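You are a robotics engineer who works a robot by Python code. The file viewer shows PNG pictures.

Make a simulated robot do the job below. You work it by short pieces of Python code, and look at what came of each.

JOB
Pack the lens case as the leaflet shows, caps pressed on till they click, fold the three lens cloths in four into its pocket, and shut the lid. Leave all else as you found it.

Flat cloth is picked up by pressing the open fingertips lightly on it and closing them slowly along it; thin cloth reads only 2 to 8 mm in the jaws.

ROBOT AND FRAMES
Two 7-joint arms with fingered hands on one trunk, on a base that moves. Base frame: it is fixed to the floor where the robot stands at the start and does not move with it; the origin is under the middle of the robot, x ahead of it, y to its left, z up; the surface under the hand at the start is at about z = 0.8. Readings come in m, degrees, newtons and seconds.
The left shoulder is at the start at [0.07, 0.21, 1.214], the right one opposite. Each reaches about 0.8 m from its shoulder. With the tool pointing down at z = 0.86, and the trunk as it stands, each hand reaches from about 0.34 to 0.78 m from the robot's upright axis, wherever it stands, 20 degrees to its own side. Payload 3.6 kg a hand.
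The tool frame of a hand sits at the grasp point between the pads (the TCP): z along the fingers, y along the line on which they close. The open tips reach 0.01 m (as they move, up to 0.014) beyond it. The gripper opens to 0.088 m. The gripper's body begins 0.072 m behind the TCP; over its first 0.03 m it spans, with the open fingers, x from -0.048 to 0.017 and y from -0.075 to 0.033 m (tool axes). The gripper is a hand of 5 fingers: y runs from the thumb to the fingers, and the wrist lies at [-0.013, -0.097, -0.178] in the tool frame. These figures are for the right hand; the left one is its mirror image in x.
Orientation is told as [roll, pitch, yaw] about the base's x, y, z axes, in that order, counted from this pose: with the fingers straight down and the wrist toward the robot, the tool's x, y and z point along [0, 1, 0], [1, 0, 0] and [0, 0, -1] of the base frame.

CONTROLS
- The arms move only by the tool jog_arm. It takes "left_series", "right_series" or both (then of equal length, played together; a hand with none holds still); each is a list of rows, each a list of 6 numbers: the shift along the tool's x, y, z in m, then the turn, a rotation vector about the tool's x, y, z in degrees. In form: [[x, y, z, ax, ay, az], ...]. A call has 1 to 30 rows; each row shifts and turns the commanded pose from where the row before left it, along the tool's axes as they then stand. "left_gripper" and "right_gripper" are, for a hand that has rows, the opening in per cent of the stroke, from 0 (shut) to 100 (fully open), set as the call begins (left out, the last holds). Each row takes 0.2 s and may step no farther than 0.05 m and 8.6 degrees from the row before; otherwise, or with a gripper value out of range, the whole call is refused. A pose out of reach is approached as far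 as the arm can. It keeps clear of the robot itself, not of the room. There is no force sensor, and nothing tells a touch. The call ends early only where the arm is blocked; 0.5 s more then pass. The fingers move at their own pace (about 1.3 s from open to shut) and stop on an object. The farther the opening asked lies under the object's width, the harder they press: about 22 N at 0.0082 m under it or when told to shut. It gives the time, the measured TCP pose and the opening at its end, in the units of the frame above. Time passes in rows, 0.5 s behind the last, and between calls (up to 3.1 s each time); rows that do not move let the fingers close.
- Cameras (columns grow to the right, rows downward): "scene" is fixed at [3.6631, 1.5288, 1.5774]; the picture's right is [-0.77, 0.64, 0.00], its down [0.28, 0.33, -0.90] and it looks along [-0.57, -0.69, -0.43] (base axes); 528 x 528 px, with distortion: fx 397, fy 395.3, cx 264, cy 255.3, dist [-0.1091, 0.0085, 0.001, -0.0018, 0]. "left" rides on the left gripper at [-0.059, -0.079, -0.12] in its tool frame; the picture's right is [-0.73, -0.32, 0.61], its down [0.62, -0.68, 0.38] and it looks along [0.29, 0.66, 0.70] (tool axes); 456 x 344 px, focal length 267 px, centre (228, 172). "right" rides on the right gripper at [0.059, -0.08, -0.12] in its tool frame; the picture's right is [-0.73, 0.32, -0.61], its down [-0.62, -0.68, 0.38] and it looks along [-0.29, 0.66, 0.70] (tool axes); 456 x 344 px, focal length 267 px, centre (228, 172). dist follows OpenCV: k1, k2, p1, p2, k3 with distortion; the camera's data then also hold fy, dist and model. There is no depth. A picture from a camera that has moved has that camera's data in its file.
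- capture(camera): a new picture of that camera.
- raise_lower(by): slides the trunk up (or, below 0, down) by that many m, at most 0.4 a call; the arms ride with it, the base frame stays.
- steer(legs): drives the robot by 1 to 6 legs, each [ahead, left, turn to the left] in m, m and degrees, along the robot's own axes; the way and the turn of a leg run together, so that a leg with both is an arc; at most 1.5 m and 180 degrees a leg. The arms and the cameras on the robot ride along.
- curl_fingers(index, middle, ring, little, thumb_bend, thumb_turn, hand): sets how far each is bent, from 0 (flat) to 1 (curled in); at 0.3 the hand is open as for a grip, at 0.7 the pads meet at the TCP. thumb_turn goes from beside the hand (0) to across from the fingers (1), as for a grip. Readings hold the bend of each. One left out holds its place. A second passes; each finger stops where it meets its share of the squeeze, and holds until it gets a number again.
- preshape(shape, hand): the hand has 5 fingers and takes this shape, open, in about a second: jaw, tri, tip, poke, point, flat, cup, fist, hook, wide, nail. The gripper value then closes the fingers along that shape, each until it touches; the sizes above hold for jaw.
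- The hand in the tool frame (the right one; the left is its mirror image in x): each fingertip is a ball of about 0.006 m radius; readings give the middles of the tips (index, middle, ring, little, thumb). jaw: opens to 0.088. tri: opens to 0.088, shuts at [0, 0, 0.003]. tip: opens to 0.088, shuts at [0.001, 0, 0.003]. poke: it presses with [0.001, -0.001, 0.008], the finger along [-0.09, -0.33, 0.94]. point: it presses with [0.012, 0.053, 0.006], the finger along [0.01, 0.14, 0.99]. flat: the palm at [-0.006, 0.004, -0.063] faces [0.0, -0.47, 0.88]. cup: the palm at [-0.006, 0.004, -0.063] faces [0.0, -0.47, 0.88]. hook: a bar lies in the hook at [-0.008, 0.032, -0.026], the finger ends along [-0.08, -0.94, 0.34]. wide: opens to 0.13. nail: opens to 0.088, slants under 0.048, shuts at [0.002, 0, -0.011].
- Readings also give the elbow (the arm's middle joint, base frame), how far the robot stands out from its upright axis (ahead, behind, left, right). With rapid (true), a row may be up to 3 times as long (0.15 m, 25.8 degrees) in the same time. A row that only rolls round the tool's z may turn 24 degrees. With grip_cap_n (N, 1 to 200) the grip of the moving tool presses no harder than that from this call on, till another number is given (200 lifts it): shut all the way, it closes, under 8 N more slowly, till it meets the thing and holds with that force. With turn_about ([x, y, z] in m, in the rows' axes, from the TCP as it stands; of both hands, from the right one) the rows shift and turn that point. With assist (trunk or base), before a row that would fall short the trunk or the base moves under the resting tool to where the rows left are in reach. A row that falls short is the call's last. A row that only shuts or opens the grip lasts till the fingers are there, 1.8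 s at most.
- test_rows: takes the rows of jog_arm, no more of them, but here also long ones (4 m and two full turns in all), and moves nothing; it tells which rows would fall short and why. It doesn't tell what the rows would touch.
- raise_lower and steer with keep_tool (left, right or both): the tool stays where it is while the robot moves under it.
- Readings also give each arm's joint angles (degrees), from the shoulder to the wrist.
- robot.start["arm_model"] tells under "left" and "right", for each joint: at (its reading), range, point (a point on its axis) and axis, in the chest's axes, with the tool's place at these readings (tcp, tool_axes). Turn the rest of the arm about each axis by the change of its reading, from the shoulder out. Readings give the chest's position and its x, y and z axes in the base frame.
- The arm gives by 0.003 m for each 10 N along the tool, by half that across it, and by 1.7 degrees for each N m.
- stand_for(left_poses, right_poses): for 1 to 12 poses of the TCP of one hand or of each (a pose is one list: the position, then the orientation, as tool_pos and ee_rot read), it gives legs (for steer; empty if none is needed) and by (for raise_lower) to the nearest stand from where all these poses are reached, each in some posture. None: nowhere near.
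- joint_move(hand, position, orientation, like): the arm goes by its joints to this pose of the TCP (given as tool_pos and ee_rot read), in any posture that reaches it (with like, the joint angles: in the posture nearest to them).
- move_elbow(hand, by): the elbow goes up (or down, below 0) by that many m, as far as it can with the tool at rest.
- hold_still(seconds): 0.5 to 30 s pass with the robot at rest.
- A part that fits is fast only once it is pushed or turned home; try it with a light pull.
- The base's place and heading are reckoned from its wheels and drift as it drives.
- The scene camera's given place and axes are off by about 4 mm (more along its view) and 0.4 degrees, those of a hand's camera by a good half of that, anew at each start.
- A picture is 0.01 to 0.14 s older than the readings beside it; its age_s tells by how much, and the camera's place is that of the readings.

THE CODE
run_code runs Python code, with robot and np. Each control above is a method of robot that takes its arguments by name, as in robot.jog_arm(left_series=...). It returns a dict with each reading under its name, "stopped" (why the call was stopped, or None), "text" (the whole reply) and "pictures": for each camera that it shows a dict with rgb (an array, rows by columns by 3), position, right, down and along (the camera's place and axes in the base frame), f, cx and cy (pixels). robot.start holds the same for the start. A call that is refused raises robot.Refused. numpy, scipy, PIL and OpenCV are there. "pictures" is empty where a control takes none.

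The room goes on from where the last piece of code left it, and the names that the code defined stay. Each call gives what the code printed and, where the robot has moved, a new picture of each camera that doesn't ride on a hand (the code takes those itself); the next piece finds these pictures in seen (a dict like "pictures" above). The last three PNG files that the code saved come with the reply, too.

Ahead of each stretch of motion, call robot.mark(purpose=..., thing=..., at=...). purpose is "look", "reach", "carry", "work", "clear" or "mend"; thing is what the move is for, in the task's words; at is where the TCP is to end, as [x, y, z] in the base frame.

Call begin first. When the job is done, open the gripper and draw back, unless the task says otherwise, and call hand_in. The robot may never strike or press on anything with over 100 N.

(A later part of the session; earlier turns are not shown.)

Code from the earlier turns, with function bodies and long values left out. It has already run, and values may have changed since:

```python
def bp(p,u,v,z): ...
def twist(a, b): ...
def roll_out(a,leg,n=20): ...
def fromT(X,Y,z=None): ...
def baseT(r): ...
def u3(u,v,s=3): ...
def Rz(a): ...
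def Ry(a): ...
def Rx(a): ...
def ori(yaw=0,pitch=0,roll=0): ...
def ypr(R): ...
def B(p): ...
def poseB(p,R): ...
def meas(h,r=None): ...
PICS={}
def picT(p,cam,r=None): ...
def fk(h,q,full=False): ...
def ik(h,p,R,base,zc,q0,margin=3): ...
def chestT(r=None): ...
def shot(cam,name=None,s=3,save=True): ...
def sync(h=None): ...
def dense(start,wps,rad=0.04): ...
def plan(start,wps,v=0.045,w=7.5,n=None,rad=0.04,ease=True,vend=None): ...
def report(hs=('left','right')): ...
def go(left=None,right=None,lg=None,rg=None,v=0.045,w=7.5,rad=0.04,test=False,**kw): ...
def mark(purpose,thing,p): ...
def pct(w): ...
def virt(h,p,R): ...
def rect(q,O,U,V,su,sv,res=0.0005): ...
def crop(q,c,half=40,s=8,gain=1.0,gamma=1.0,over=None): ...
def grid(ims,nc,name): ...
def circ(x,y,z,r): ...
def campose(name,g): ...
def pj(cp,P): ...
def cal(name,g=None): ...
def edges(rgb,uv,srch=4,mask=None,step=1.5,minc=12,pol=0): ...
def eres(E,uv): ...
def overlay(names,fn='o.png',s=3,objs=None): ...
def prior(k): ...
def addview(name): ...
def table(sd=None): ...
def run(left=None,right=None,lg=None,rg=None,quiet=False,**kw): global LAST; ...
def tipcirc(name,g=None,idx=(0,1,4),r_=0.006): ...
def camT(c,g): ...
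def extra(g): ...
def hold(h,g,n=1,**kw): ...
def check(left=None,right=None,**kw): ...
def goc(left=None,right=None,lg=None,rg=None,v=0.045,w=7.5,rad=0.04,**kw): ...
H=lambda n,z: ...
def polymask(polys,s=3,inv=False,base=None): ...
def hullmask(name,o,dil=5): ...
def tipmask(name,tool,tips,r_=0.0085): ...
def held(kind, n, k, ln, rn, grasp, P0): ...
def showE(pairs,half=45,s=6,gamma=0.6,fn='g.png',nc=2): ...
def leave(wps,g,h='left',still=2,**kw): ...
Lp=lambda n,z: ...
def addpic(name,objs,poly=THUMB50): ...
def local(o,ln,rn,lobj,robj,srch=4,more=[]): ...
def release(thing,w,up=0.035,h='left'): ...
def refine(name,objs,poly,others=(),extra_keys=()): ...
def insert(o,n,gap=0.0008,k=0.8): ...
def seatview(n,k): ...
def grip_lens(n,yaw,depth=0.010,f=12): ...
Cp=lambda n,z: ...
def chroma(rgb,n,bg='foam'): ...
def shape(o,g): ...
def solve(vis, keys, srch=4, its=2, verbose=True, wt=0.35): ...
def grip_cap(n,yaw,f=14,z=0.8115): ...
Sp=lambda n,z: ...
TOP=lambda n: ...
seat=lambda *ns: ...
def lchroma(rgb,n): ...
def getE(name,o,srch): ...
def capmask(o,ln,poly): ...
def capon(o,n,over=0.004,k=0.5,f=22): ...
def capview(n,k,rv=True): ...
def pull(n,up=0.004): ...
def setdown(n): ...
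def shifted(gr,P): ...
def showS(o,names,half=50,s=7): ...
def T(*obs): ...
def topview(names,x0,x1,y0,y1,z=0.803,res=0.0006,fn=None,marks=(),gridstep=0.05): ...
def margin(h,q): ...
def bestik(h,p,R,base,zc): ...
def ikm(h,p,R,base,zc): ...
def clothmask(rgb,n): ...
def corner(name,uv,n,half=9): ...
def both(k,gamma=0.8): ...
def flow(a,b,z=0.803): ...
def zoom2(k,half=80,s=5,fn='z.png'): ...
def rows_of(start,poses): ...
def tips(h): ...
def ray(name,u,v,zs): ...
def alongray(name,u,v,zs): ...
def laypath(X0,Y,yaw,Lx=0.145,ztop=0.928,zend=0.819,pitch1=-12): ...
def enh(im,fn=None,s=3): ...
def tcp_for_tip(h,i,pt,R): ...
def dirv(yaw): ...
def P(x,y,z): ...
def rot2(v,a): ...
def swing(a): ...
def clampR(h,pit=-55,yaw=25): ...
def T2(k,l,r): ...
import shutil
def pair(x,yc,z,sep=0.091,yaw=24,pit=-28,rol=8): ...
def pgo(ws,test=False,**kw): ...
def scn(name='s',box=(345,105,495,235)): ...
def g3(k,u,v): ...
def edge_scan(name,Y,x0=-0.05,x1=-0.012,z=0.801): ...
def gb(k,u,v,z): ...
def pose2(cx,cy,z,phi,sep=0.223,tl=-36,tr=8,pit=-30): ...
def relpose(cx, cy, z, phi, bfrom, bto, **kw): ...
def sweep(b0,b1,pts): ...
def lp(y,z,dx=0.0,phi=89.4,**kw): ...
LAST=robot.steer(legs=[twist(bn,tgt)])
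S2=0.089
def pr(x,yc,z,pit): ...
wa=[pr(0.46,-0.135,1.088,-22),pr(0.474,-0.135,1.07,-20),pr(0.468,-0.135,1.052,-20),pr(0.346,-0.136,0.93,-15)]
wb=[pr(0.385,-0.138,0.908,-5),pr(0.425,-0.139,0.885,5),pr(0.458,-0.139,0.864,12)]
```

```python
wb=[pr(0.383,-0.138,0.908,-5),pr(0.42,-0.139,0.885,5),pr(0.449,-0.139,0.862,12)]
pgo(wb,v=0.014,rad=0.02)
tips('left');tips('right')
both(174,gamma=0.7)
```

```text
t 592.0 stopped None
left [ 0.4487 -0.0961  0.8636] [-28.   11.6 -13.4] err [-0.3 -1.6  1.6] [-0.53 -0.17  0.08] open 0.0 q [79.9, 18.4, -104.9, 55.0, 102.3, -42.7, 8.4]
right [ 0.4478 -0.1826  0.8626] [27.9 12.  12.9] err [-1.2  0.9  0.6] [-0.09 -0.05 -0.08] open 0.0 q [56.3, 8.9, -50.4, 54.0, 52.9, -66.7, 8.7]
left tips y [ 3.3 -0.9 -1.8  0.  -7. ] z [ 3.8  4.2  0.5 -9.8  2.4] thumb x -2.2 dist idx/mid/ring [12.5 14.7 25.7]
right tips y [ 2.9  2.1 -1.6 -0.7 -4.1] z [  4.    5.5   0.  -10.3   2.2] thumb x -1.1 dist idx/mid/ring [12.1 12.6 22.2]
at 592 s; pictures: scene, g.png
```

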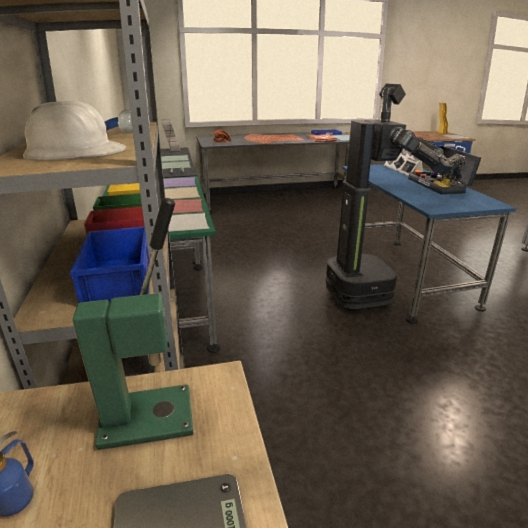

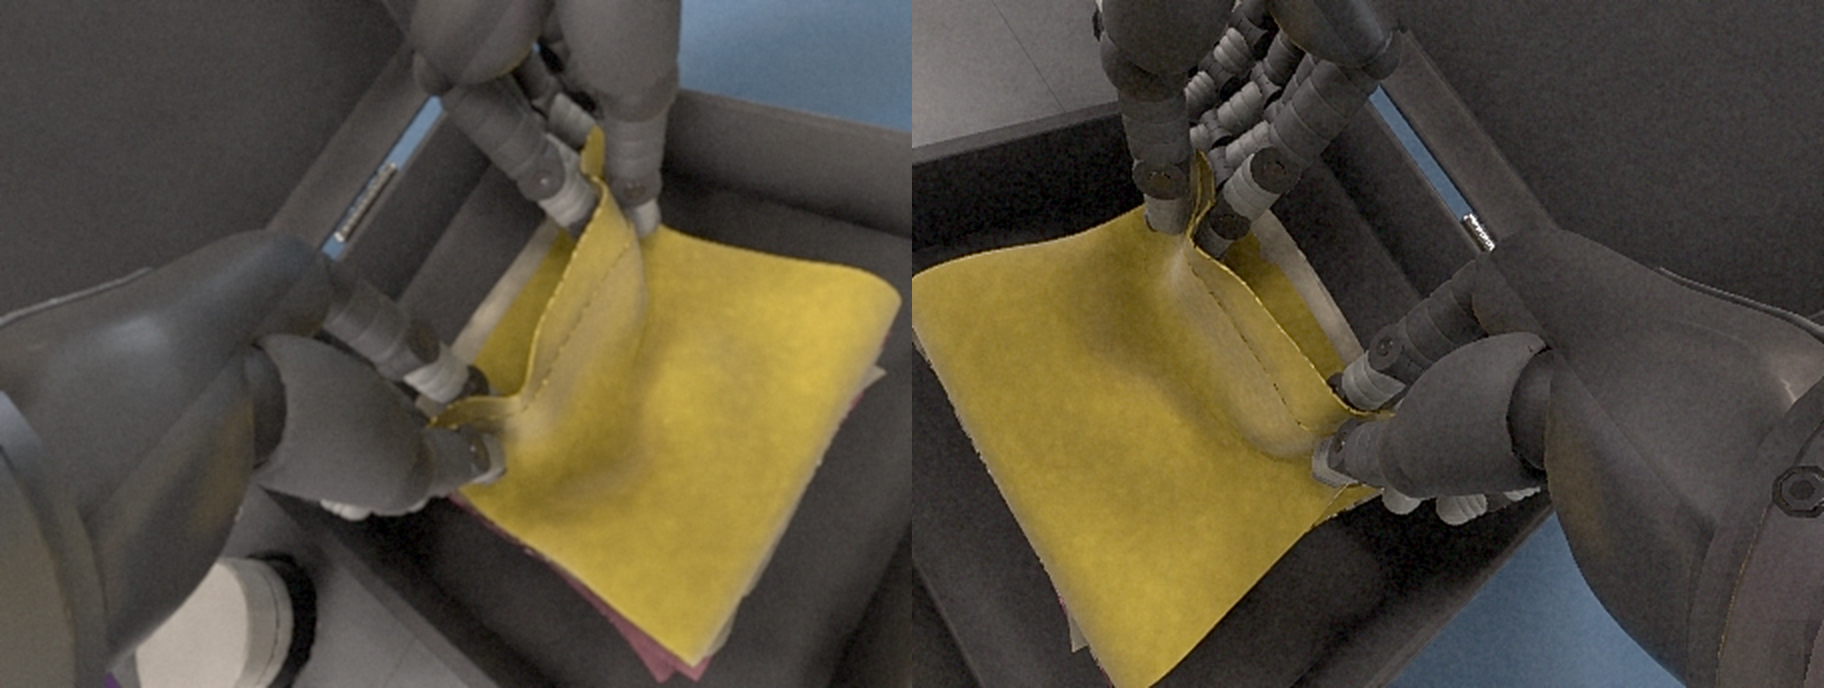

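```python
mark('clear','yellow cloth',P(0.44,-0.21,0.94))
pgo([pr(0.454,-0.139,0.862,12)],v=0.002,lg=pct(0.022),rg=pct(0.022))
pgo([pr(0.474,-0.139,0.861,8),pr(0.476,-0.139,0.89,4),pair(0.42,-0.139,0.94,0.14,26,-5,10)],v=0.016,rad=0.008)
both(175,gamma=0.7)
topview(['l175','r175'],0.28,0.56,-0.29,-0.01,z=0.835,res=0.0005,fn='t1.png')
scn(box=(395,130,485,200))
```

```text
t 594.6 stopped None
left [ 0.4538 -0.0938  0.8625] [-27.9  11.8 -13.1] err [-0.2  0.7  0.5] [-0.18 -0.13  0.12] open 0.0226 q [79.4, 17.5, -104.1, 52.5, 102.9, -43.6, 6.6]
right [ 0.4532 -0.1835  0.8624] [27.9 11.9 12.8] err [-0.8  0.   0.4] [-0.13 -0.18 -0.06] open 0.0218 q [57.1, 8.1, -50.2, 51.7, 53.2, -66.1, 7.4]
t 597.2 stopped None
left [ 0.4192 -0.0677  0.941 ] [-26.1  -5.   -9.9] err [-0.8  1.3  1. ] [ 0.09 -0.04 -0.09] open 0.0226 q [93.4, 37.4, -114.4, 91.0, 71.2, -26.9, 43.9]
right [ 0.4181 -0.2082  0.9405] [26.  -4.9  9.9] err [-1.9  0.8  0.5] [-0.13  0.05 -0.01] open 0.0218 q [48.2, 25.5, -48.0, 91.4, 44.7, -64.9, 24.0]
at 597 s; pictures: scene, g.png, t1.png, s.png
```

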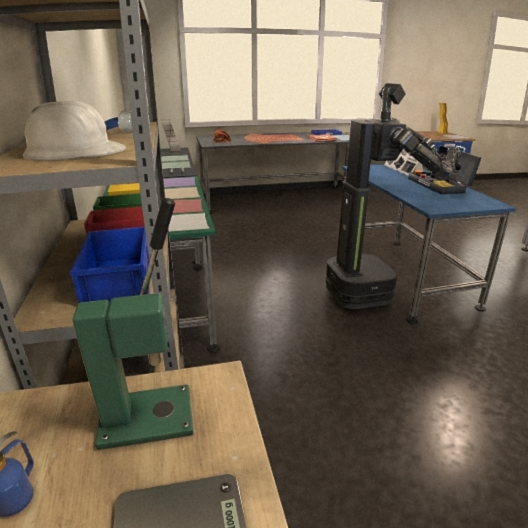

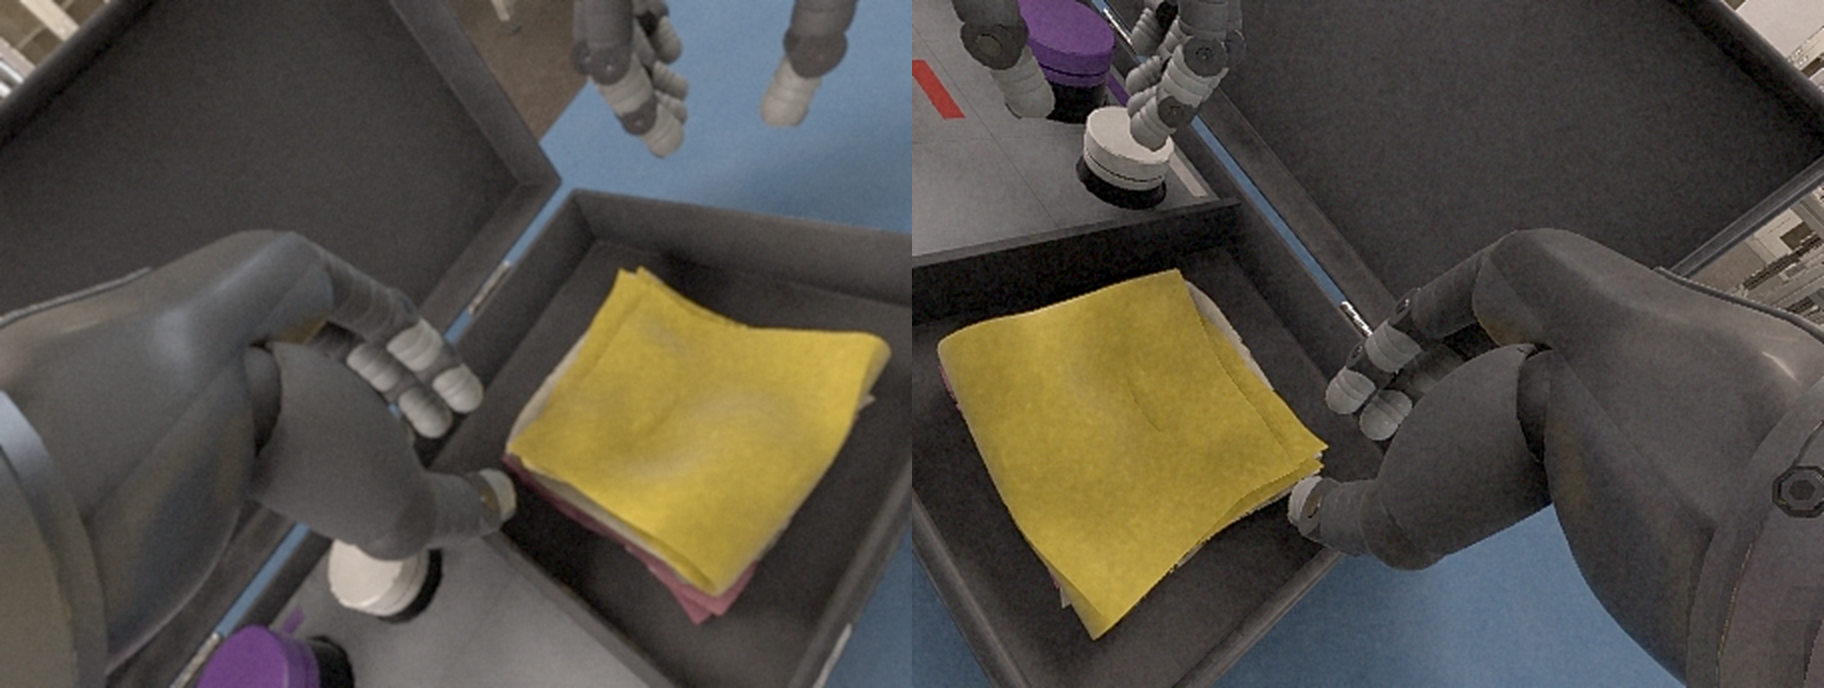

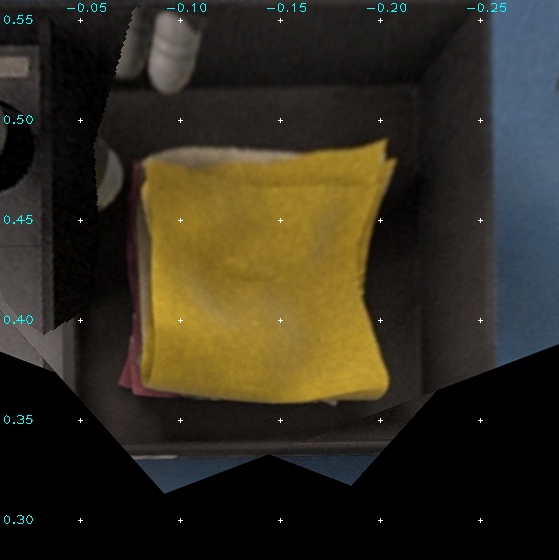

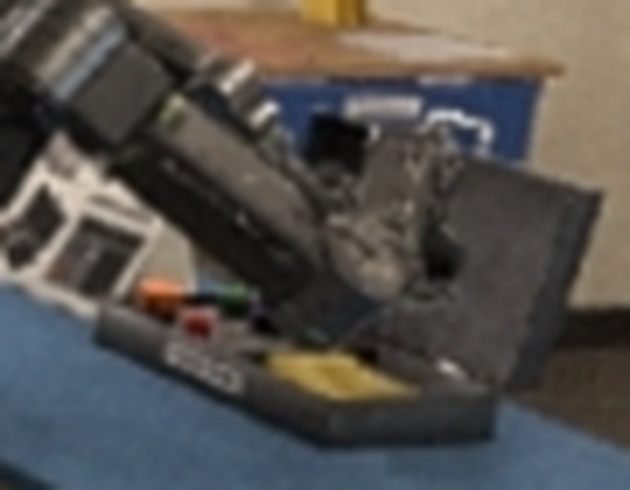

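```python
print('far-right',T2(175,(620,268),(1328,447)))
print('far-left',T2(175,(512,447),(1177,269)))
print('near-left',T2(175,(722,591),(939,345)))
print('near-right',T2(175,(886,345),(1098,637)))
print('hingeR', T2(175,(510,263),(1372,333)),T2(175,(472,313),(1345,304)))
print('case BR',gb(175,577,191,0.8517),'div',gb(175,1237,200,0.8511),'lid BR',gb(175,561,181,0.859))
print('handle feet',T(g3(169,1238,203),g3(171,1284,192)),T(g3(169,1316,274),g3(171,1369,268),g3(172,1322,214)))
grid([crop(PICS['r169'],(187,112),half=40,s=7),crop(PICS['r171'],(212,110),half=40,s=7),crop(PICS['r172'],(205,78),half=40,s=7),crop(PICS['r160'],(182,52),half=40,s=7)],4,'z.png')
```

```text
far-right (array([ 0.4844, -0.1986,  0.8428]), np.float64(0.3))
far-left (array([ 0.466 , -0.0829,  0.8535]), np.float64(0.8))
near-left (array([ 0.365 , -0.083 ,  0.8459]), np.float64(1.0))
near-right (array([ 0.3642, -0.2057,  0.8278]), np.float64(0.6))
hingeR (array([ 0.5266, -0.1651,  0.8736]), np.float64(1.2)) (array([ 0.5467, -0.1361,  0.8534]), np.float64(0.7))
case BR [ 0.54   -0.2382  0.8517] div [ 0.5335 -0.0457  0.8511] lid BR [ 0.5494 -0.2379  0.859 ]
handle feet (array([0.6313, 0.0421, 1.0516]), np.float64(1.6)) (array([ 0.6059, -0.0683,  1.0603]), np.float64(0.7))
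at 597 s; pictures: none, as the robot has not moved
```

```python
grid([crop(PICS['r169'],(187,112),half=40,s=7),crop(PICS['r171'],(212,110),half=40,s=7),crop(PICS['r172'],(205,78),half=40,s=7),crop(PICS['r160'],(182,52),half=40,s=7)],2,'z2.png')
print('rim top right',T(g3(169,499,287),g3(171,493,242),g3(173,1818,203)))
```

```text
rim top right (array([ 0.5913, -0.2382,  1.0589]), np.float64(0.3))
at 597 s; pictures: z2.png
```

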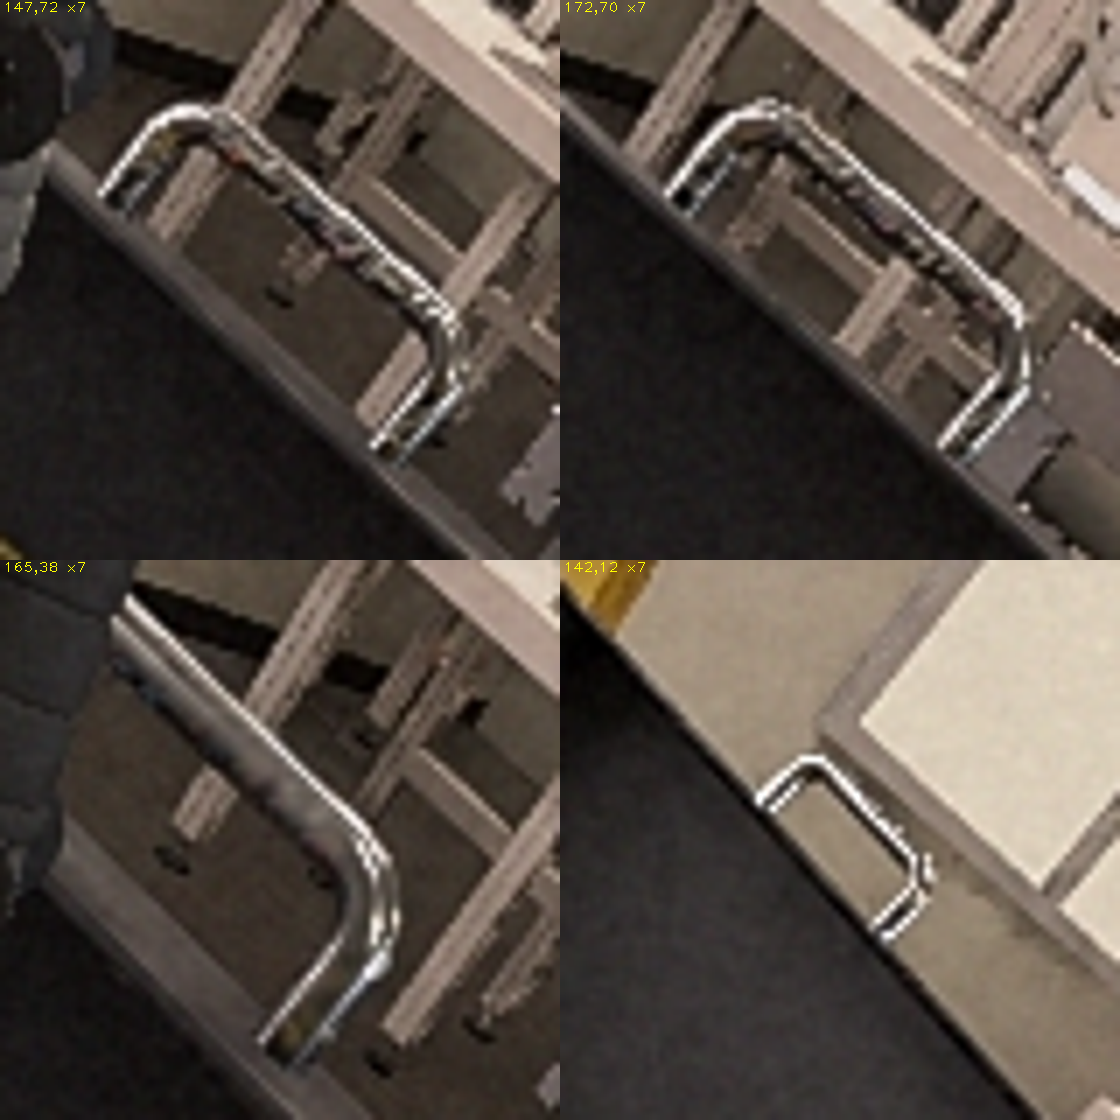

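```python
hl=T(('r169',174.9*3,89.9*3),('r171',202.7*3,87.4*3)); hr=T(('r169',210.1*3,120.6*3),('r171',236.3*3,119.3*3),('r172',217.6*3,85.9*3)); fr=T(('r169',202.4*3,136.6*3),('r172',205.4*3,108.3*3))
print(hl,hr,fr)
Lw=[(P(0.417,-0.099,0.89),ori(-12,0)),(P(0.417,-0.100,0.835),ori(-12,0))]
Rw=[(P(0.36,-0.28,0.96),ori(22,-12,5)),(P(0.22,-0.42,0.98),ori(10,-25,0))]
ok=check(left=Lw,right=Rw,v=0.03);print(ok)
if ok:
    mark('work','lens cloths',Lw[-1][0])
    go(left=Lw,right=Rw,lg=pct(0.078),v=0.028,rad=0.02)
    tips('left')
    both(176,gamma=0.7)
```

```text
(array([ 0.5774, -0.0012,  1.0942]), np.float64(0.0)) (array([ 0.6213, -0.0583,  1.0835]), np.float64(0.8)) (array([ 0.6131, -0.0657,  1.0577]), np.float64(0.4))
right hand would fall short: row 10, 11, 12 (row 10: joint 4 at its end (1 is at the shoulder); short by 0.016 m and 2.0 degrees; the last pose is in reach with the trunk moved by 0.05 m; with assist the robot looks for a place from which the rows are in reach)
left fingertips at the last pose, as now bent (base frame): [[0.893, 0.186, 0.832], [0.884, 0.175, 0.833], [0.875, 0.165, 0.835], [0.866, 0.155, 0.846], [0.916, 0.161, 0.834]]
right fingertips at the last pose, as now bent (base frame): [[1.205, 0.37, 0.985], [1.209, 0.383, 0.986], [1.215, 0.396, 0.988], [1.221, 0.408, 0.998], [1.238, 0
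False
at 597 s; pictures: scene
```

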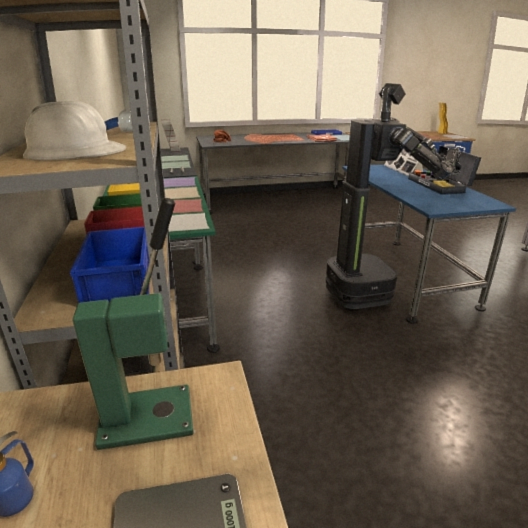

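```python
Rw=[(P(0.39,-0.29,0.955),ori(32,-10,6)),(P(0.31,-0.44,0.93),ori(45,-20,0))]
ok=check(left=Lw,right=Rw,v=0.03);print(ok)
if ok:
    mark('work','lens cloths',Lw[-1][0])
    go(left=Lw,right=Rw,lg=pct(0.078),v=0.028,rad=0.02)
    tips('left')
    both(176,gamma=0.7)
```

```text
True
t 600.6 stopped None
left [ 0.4164 -0.0995  0.8362] [-12.1   0.1   0.1] err [-0.6  0.5  1.2] [ 0.12  0.08 -0.1 ] open 0.0783 q [81.7, 22.5, -115.2, 81.7, 43.9, -42.8, 75.8]
right [ 0.3088 -0.4395  0.9313] [ 44.7 -19.9   0.1] err [-1.2  0.5  1.3] [-0.    0.14 -0.27] open 0.0218 q [12.5, 74.6, -29.6, 110.5, 99.6, -27.6, -35.7]
left tips y [ 45.5  45.5  45.3  45.3 -45.8] z [  4.3   3.    0.8 -14.3   1.5] thumb x 1.2 dist idx/mid/ring [91.6 91.7 93.8]
at 601 s; pictures: scene, g.png
```

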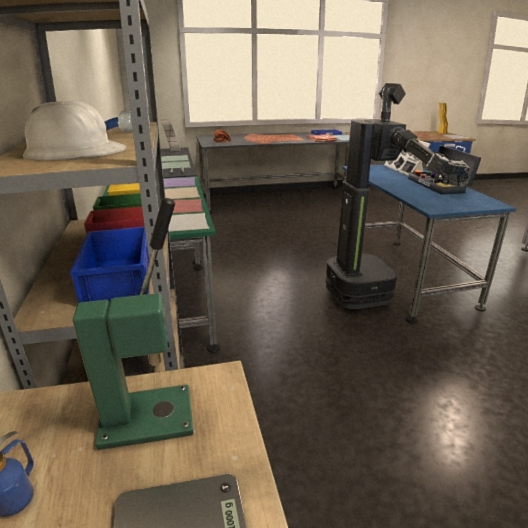

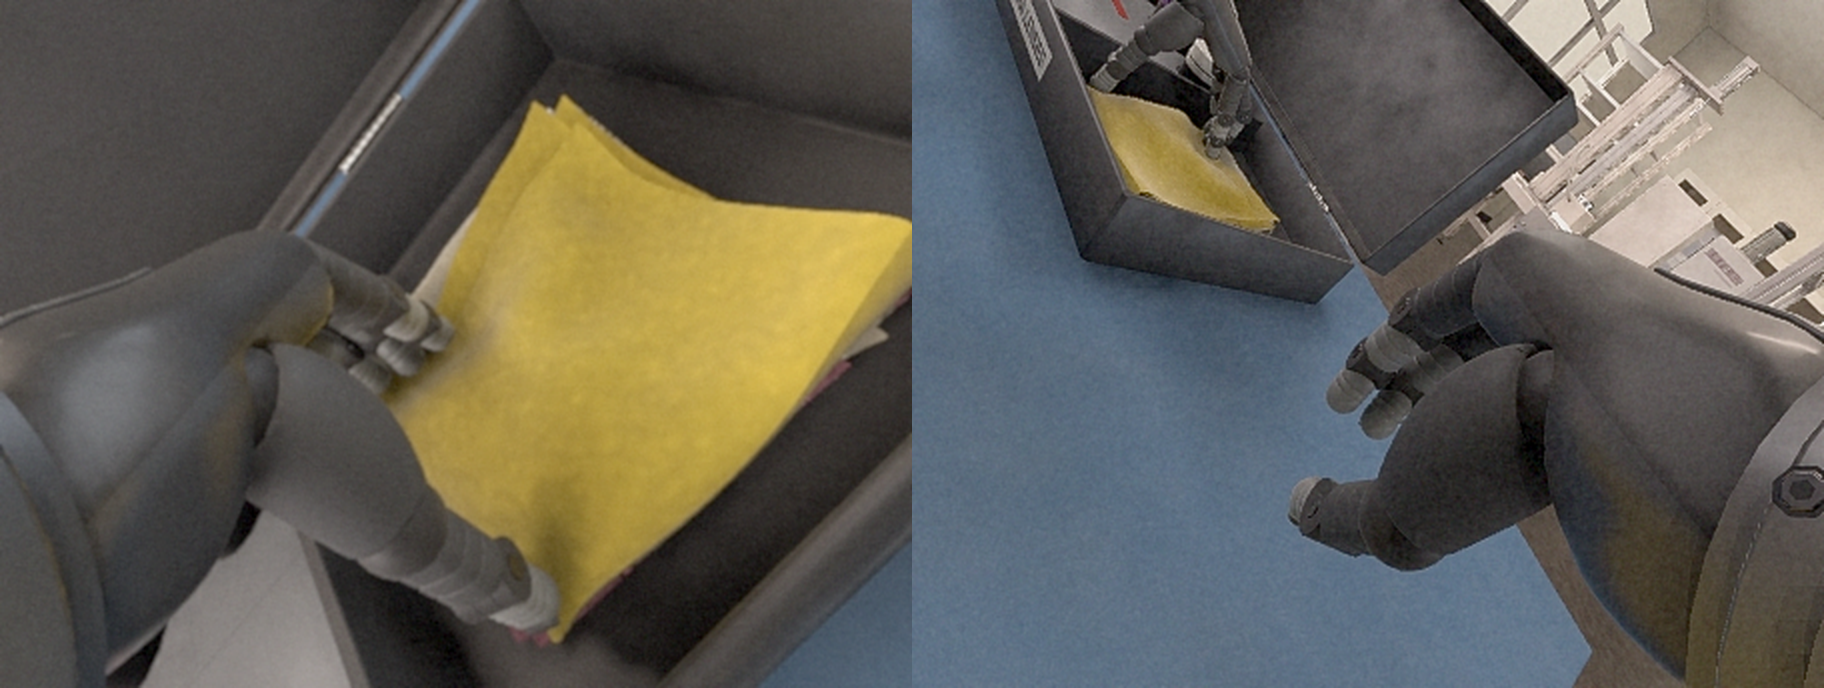

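```python
L1=[(P(0.417,-0.099,0.90),ori(-12,0)),(P(0.43,-0.07,1.0),ori(-8,-6))]
L2=[(P(0.48,-0.05,1.11),ori(-4,-22)),(P(0.567,-0.04,1.133),ori(0,-30))]
ok=check(left=L1+L2,v=0.04);print(ok)
if ok:
    mark('reach','lid',P(0.61,-0.04,1.08))
    go(left=L1,v=0.03,rad=0.02)
    both(177,gamma=0.7); shutil.copy('g.png','g0.png')
    go(left=L2,lg=pct(0.026),v=0.04)
    both(178,gamma=0.7)
```

```text
True
t 602.8 stopped None
left [ 0.4288 -0.0695  1.0012] [-8.  -5.9 -0.1] err [-1.2  0.5  1.2] [-0.08  0.11 -0.01] open 0.0764 q [99.3, 33.1, -110.2, 97.6, 53.1, -53.7, 73.3]
t 604.8 stopped None
left [ 0.5656 -0.0398  1.1343] [ -0.1 -29.9   0.2] err [-1.4  0.2  1.3] [ 0.17  0.1  -0.  ] open 0.0251 q [102.8, 26.6, -105.8, 75.4, 39.3, -46.7, 76.6]
at 605 s; pictures: scene, g0.png, g.png
```

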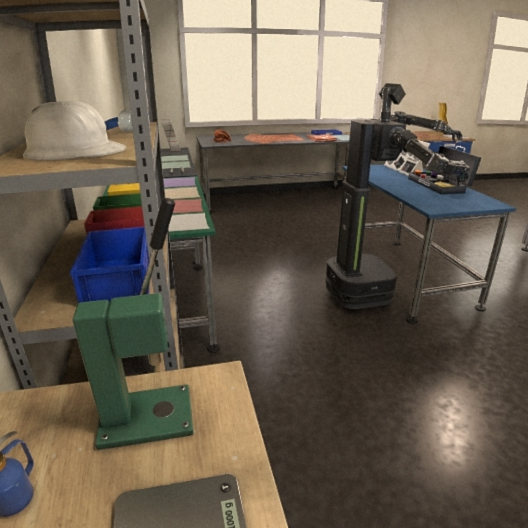

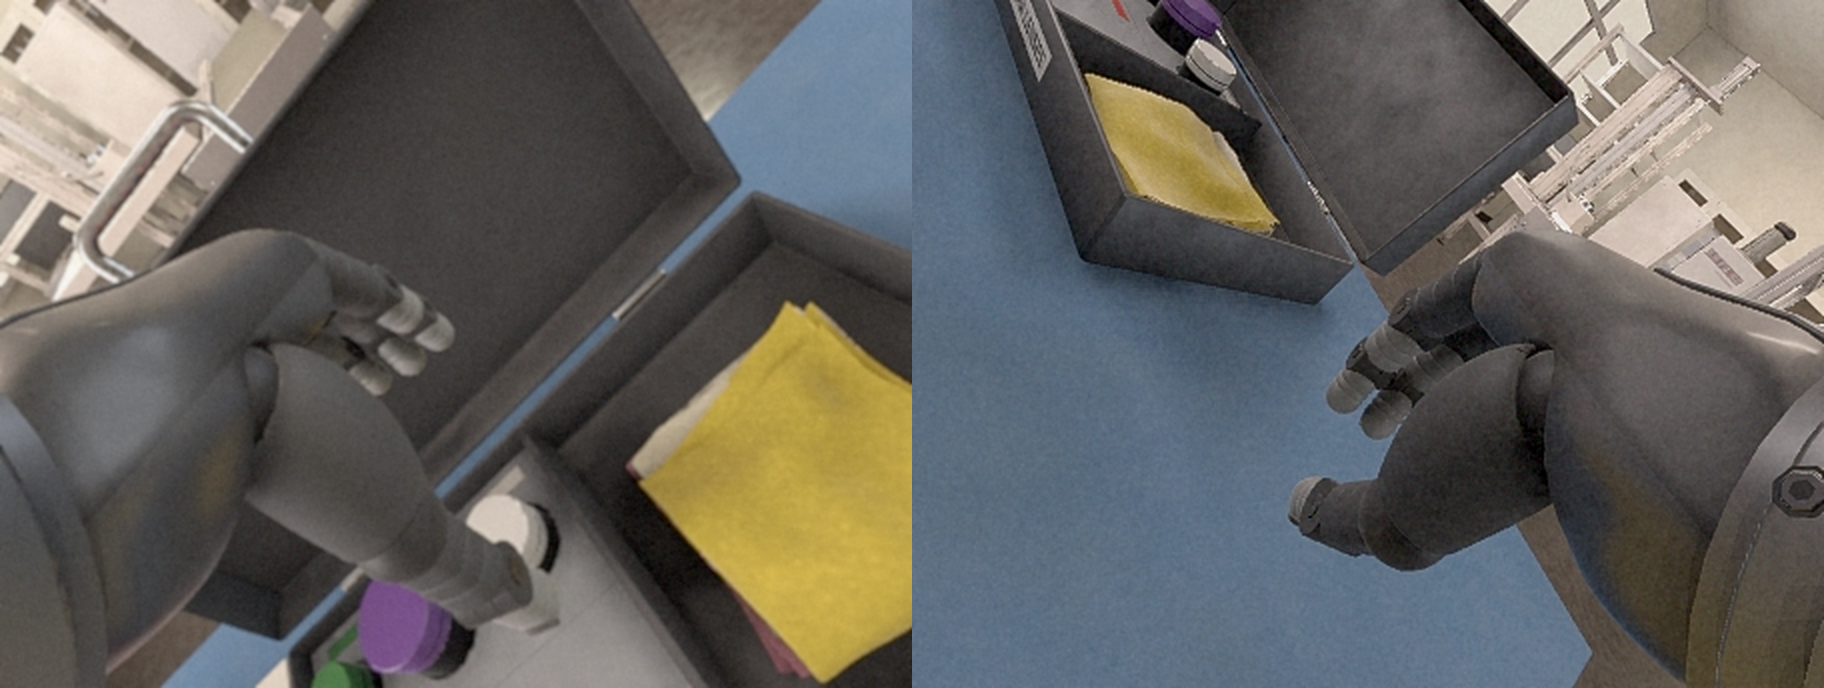

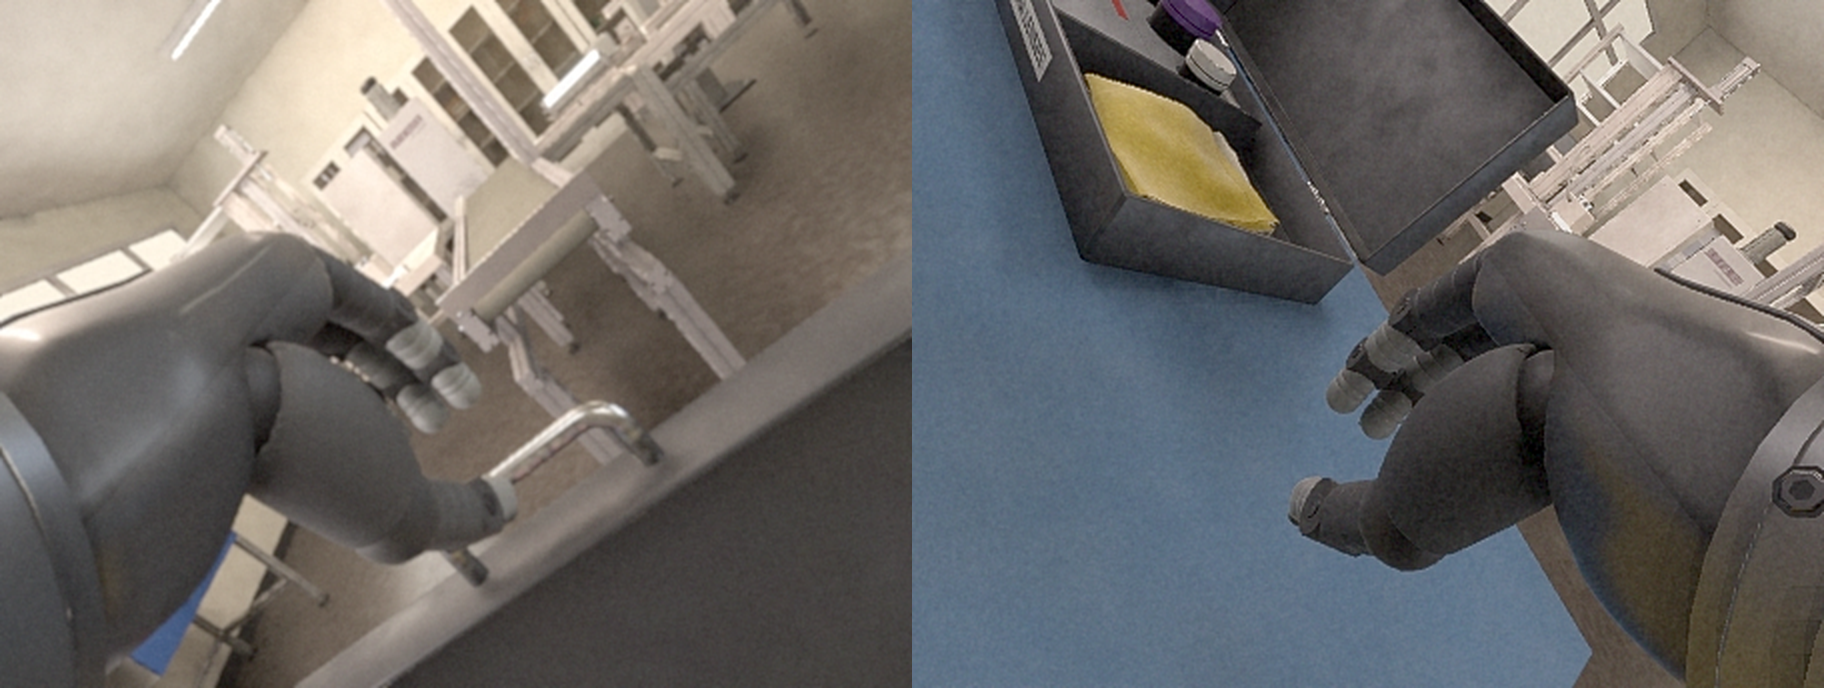

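```python
def plane(k,a,b):
    nm=(f'l{k}' if a[0]<912 else f'r{k}'); c=cal(nm); o=0 if a[0]<912 else 912
    def d(p):
        u,v=(p[0]-o)/2,p[1]/2
        q=bp(c,u,v,c['position'][2]-0.1); r=q-c['position']; 
        return r/np.linalg.norm(r)
    n=np.cross(d(a),d(b)); n/=np.linalg.norm(n); return n,n@c['position']
def line_at(pl,Y):
    A=np.array([[n[0],n[2]] for n,_ in pl]); b=np.array([d-n[1]*Y for n,d in pl]); x=np.linalg.lstsq(A,b,rcond=None)[0]
    return np.round(x,4),np.round((A@x-b)*1000,1)
pl=[plane(177,(100,212),(163,130)),plane(178,(515,463),(572,423)),plane(169,(912+2*(147+240/7),2*(72+150/7)),(912+2*(147+410/7),2*(72+298/7)))]
for Y in (-0.055,-0.025,0.005): print('bar',Y,line_at(pl,Y),line_at(pl[:2],Y)[0])
print('bend R',T(g3(177,190,106),g3(178,600,411)),' feet',gb(178,654,459,1.057),gb(178,479,579,1.057))
ph=[plane(177,(617,318),(665,273)),plane(178,(1310,184),(1327,212)),plane(175,(472,313),(510,263)),plane(176,(343,171),(400,96)),plane(175,(1345,304),(1372,333))]
for Y in (-0.17,-0.14): print('hinge',Y,line_at(ph,Y))
print('rim',T(g3(177,741,183),g3(178,1362,263)),T(g3(177,279,639),g3(169,962,264)),T(g3(178,1570,92),g3(169,499,287)), 'back',gb(178,1578,121,1.051))
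print('stack',T(g3(177,640,483),g3(178,1213,131)),T(g3(177,823,682),g3(178,1086,74)),T(g3(177,787,302),g3(178,1280,223)))
```

```text
bar -0.055 (array([0.6085, 1.09  ]), array([ 0.2,  0.1, -0.3])) [0.6083 1.0902]
bar -0.025 (array([0.6099, 1.0898]), array([ 0.6,  0.3, -0.9])) [0.6094 1.0905]
bar 0.005 (array([0.6113, 1.0896]), array([ 1.1,  0.5, -1.6])) [0.6105 1.0908]
bend R (array([ 0.6077, -0.0673,  1.0879]), np.float64(0.3))  feet [ 0.6063 -0.0692  1.057 ] [0.606  0.0233 1.057 ]
hinge -0.17 (array([0.5441, 0.8561]), array([-1.4,  0.1, -1.2, -0.9,  3.4]))
hinge -0.14 (array([0.5433, 0.8561]), array([-0.2,  0.2, -1.2, -0.4,  1.7]))
rim (array([ 0.5496, -0.2383,  0.8578]), np.float64(0.3)) (array([0.5759, 0.2304, 0.8247]), np.float64(0.5)) (array([ 0.5858, -0.2355,  1.0607]), np.float64(0.1)) back [ 0.5818 -0.2616  1.051 ]
stack (array([ 0.4705, -0.0793,  0.8333]), np.float64(1.7)) (array([ 0.3604, -0.0835,  0.8325]), np.float64(0.9)) (array([ 0.4843, -0.1985,  0.8425]), np.float64(0.2))
at 605 s; pictures: none, as the robot has not moved
```

```python
HC=np.array([0.5455,0.8525]); B0=np.array([0.609,1.090])
def lidpose(a,depth=0.009):
    b=HC+rot2(B0-HC,a); f=min(a/101,1)
    R=ori(-5*f,-30-18*f)
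    return (P(b[0],-0.037,b[1])+depth*R[:,2],R)
g0=lidpose(0); pre=(g0[0]-0.035*g0[1][:,2],g0[1])
arc=[lidpose(a) for a in np.linspace(0,101,12)[1:]]
end=arc[-1]; out=[(end[0]-0.04*end[1][:,2],end[1])]
print(g0[0],end[0])
ok=check(left=[pre,g0]+arc+out,v=0.045);print(ok)
if ok:
    mark('reach','lid',g0[0])
    go(left=[pre,g0],v=0.014,rad=0.01)
    both(179,gamma=0.7); shutil.copy('g.png','g0.png')
    hold('left',0,1,grip_cap_n=14)
    tips('left')
    both(180,gamma=0.7)
```

```text
[ 0.6135 -0.037   1.0822] [ 0.3069 -0.0376  0.8635]
True
t 606.8 stopped None
left [ 0.6127 -0.0364  1.0834] [ -0.1 -29.9   0.2] err [-0.8  0.6  1.2] [ 0.17  0.1  -0.  ] open 0.0255 q [95.7, 18.5, -107.2, 56.4, 39.1, -36.1, 74.1]
t 609.1 stopped None
left [ 0.6124 -0.0369  1.0827] [ -0.4 -29.9   0.4] err [-1.1  0.1  0.5] [ 0.35  0.1  -0.2 ] open 0.0 q [95.8, 18.6, -107.2, 56.9, 38.9, -36.2, 74.2]
left tips y [ 1.9 -0.7  3.2  6.9 -6.9] z [  3.5   2.2  -0.6 -10.7   1.8] thumb x -0.1 dist idx/mid/ring [ 9.5 11.5 25.1]
at 609 s; pictures: scene, g0.png, g.png
```

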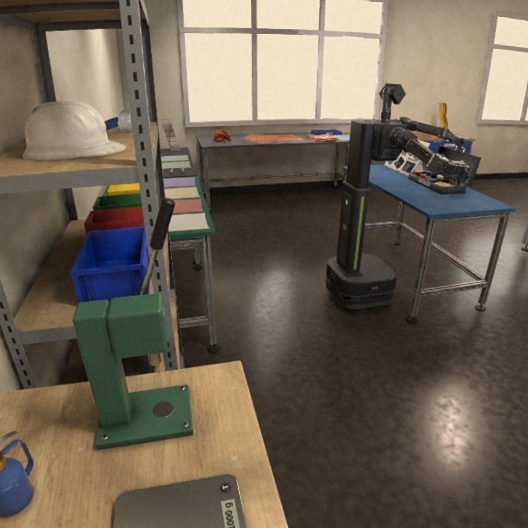

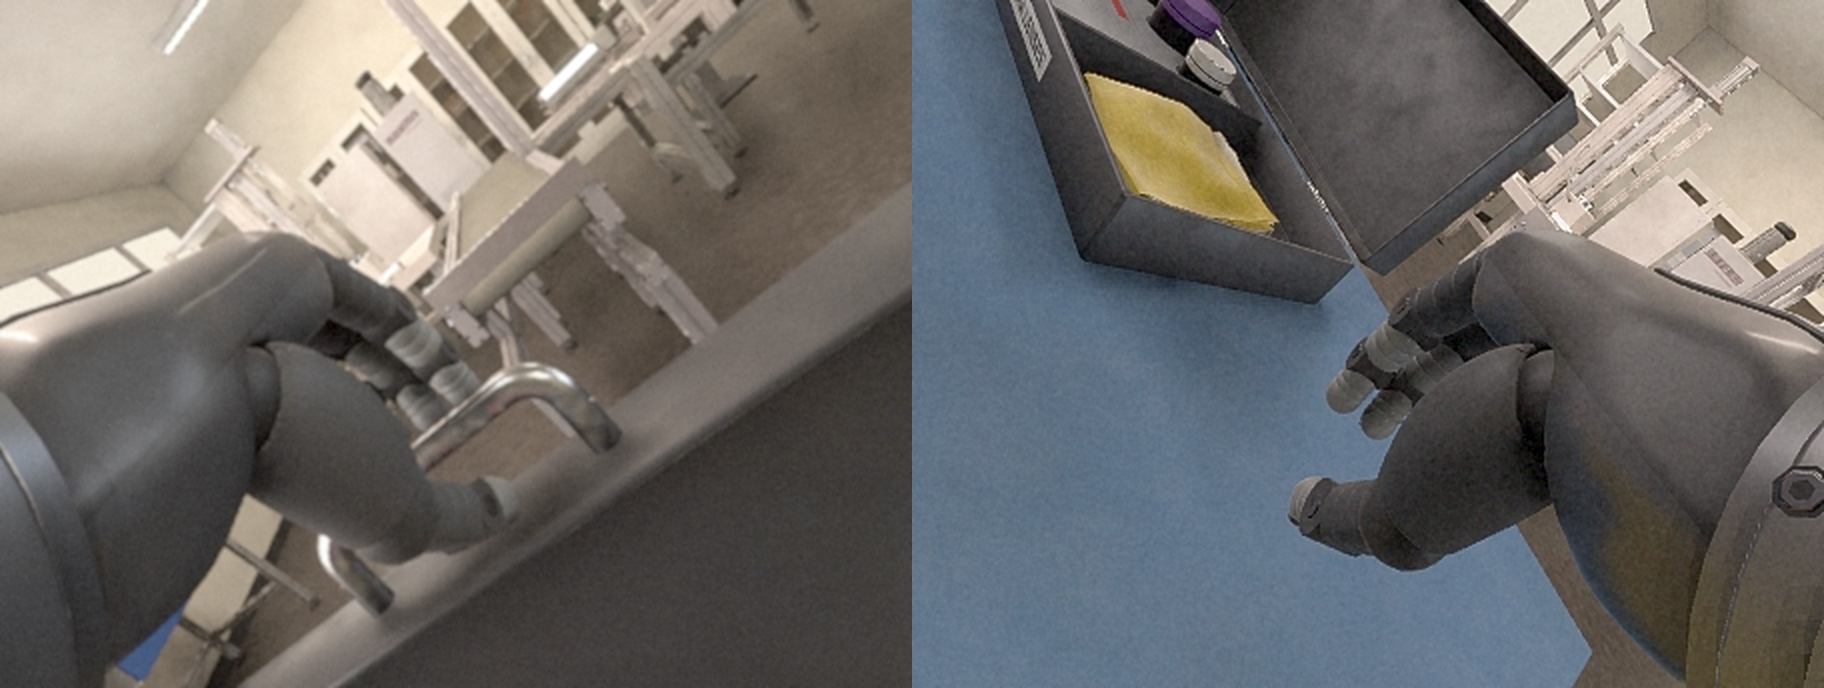

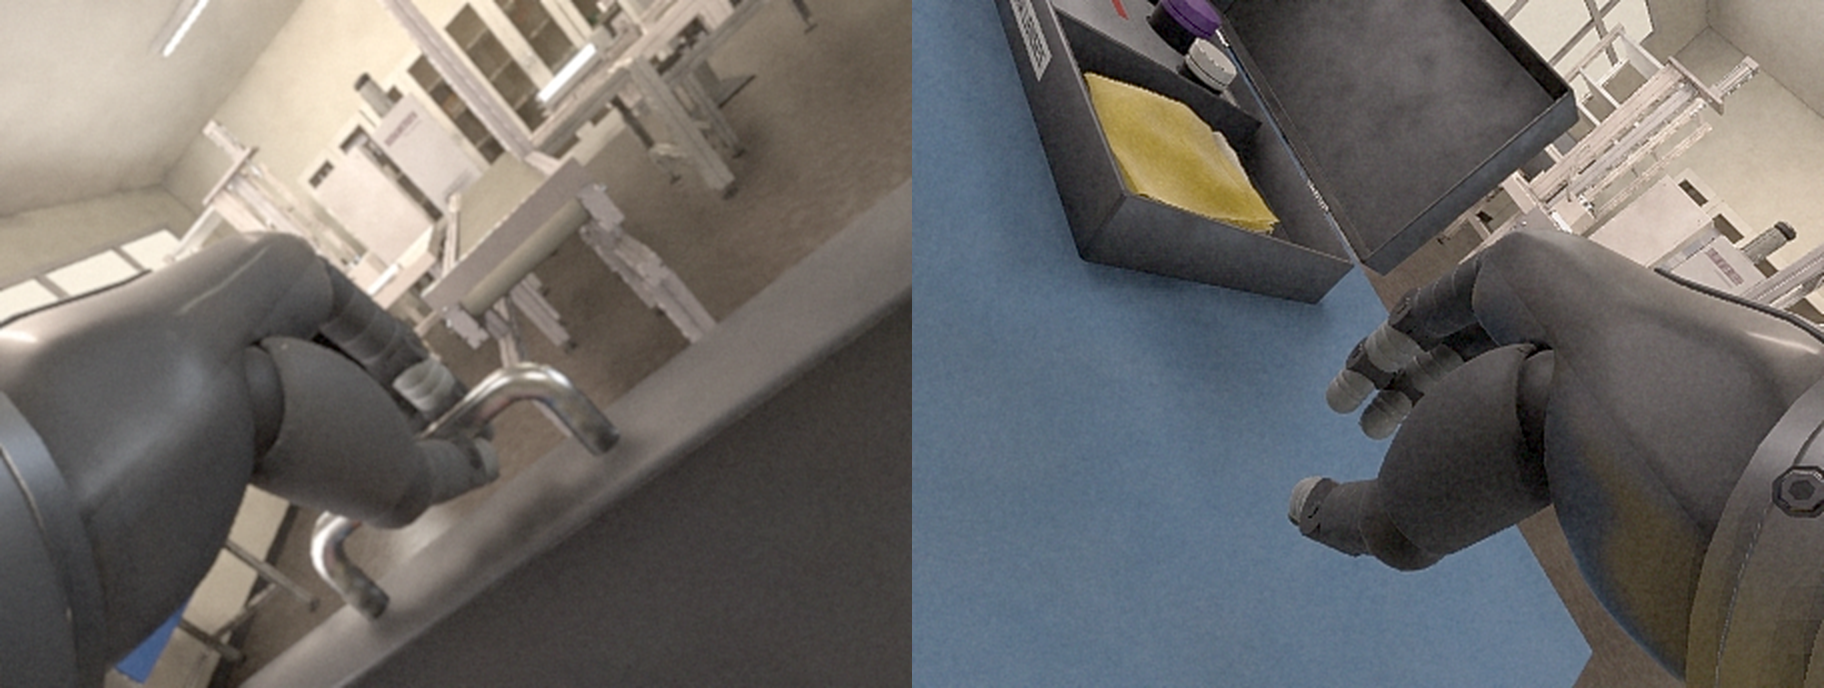

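```python
mark('work','lid',lidpose(101)[0])
As=np.concatenate([[0.8,2.8,6],np.arange(10.5,85,4.9),[87.5,90.3,92.2,93]])
run(left=[lidpose(a) for a in As])
tips('left')
both(181,gamma=0.7);scn(box=(395,130,485,200))
```

```text
t 614.3 stopped None
left [ 0.3139 -0.0371  0.9001] [ -4.8 -46.7   0.1] err [2.4 0.5 2.8] [ 0.06 -0.13 -0.12] open 0.0 q [49.5, 48.4, -99.5, 120.0, -43.8, -74.7, 107.0]
left tips y [ 3.9 -0.1  2.   5.9 -6.2] z [  3.7   3.2   0.4 -10.7   1.9] thumb x 0.7 dist idx/mid/ring [12.9 10.6 23.6]
at 614 s; pictures: scene, g.png, s.png
```

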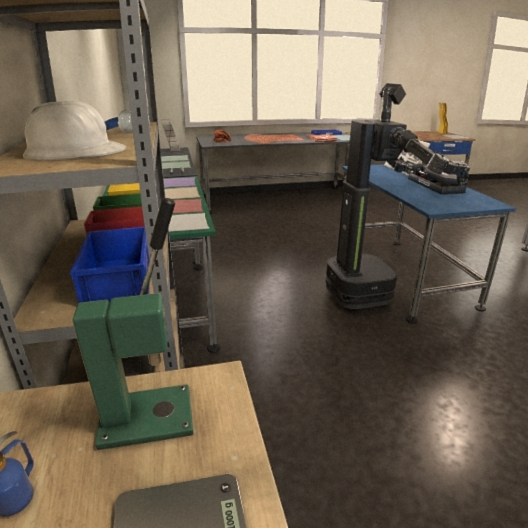

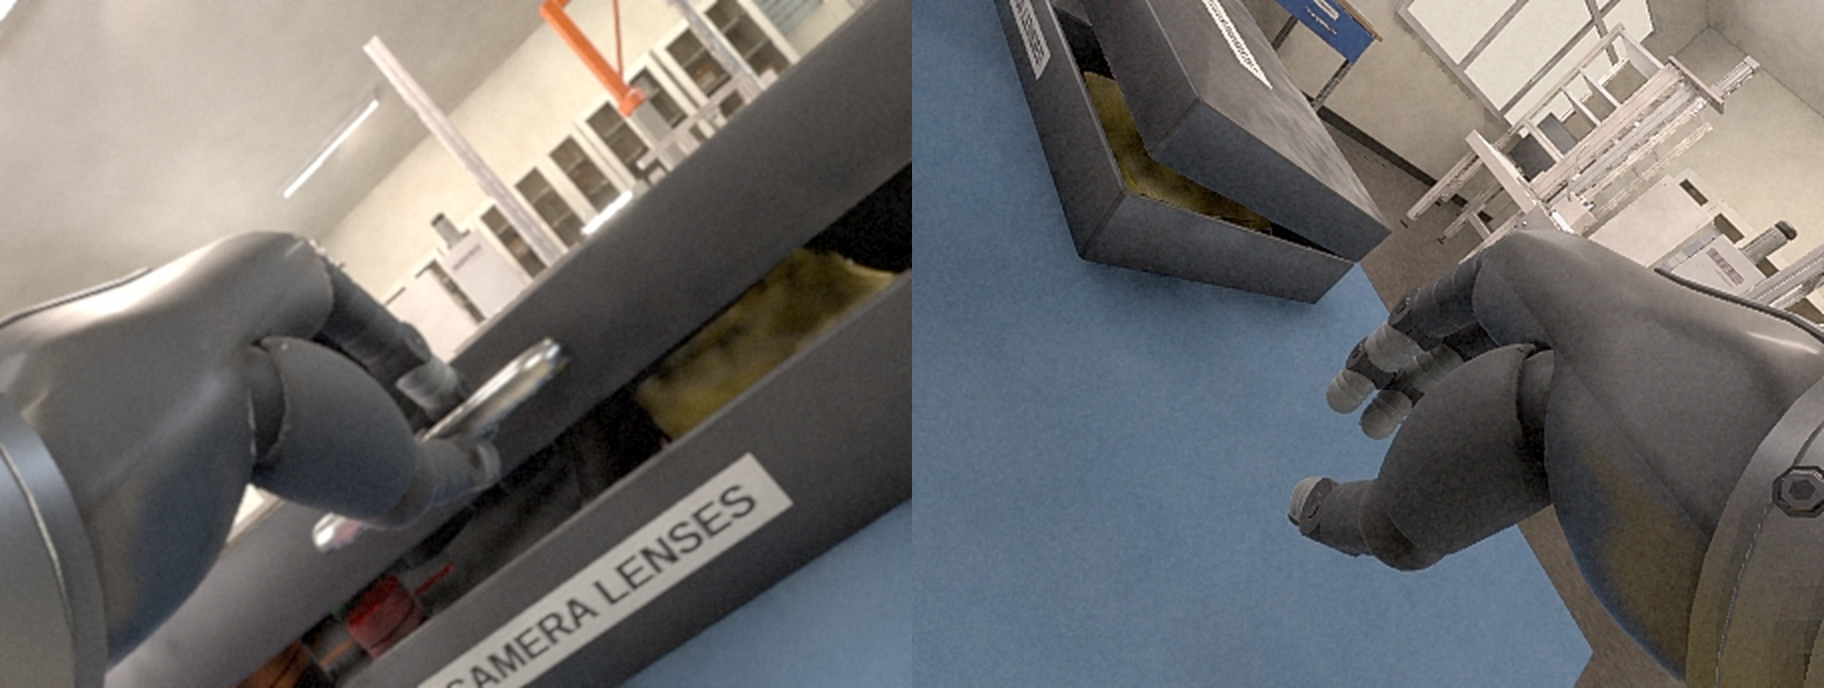

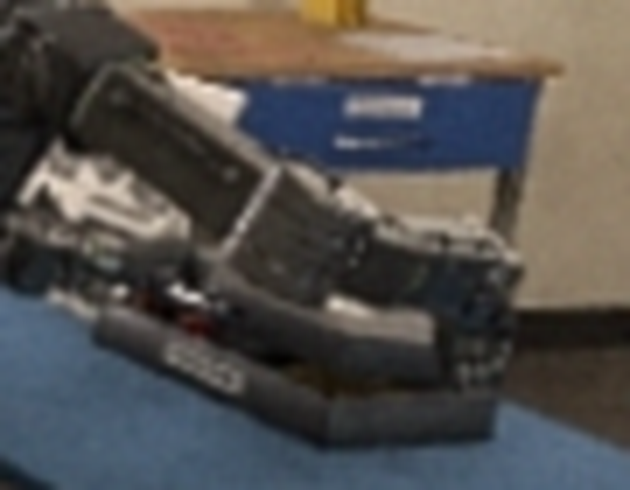

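```python
a=gb(181,1128,193,0.852);print(a)
for z in (0.875,0.88,0.885): print(gb(181,1152,158,z))
run(left=[lidpose(a) for a in (93.8,95.2,96.8,98.3,99.5,100.4,101.0,101.3)])
tips('left')
both(182,gamma=0.7)
```

```text
[ 0.3404 -0.2389  0.852 ]
[ 0.3437 -0.234   0.875 ]
[ 0.3383 -0.2426  0.88  ]
[ 0.3329 -0.2512  0.885 ]
t 616.6 stopped None
left [ 0.3093 -0.037   0.8689] [ -5.2 -48.3   0.3] err [2.5 0.6 6.7] [ 0.17 -0.32  0.02] open 0.0 q [36.4, 46.8, -89.3, 114.0, -52.8, -69.1, 107.2]
left tips y [ 5.  -0.3  2.   7.6 -3.3] z [ 3.7  1.6  0.4 -9.6  1.6] thumb x 0.3 dist idx/mid/ring [ 9.7  8.6 23.1]
at 617 s; pictures: scene, g.png
```

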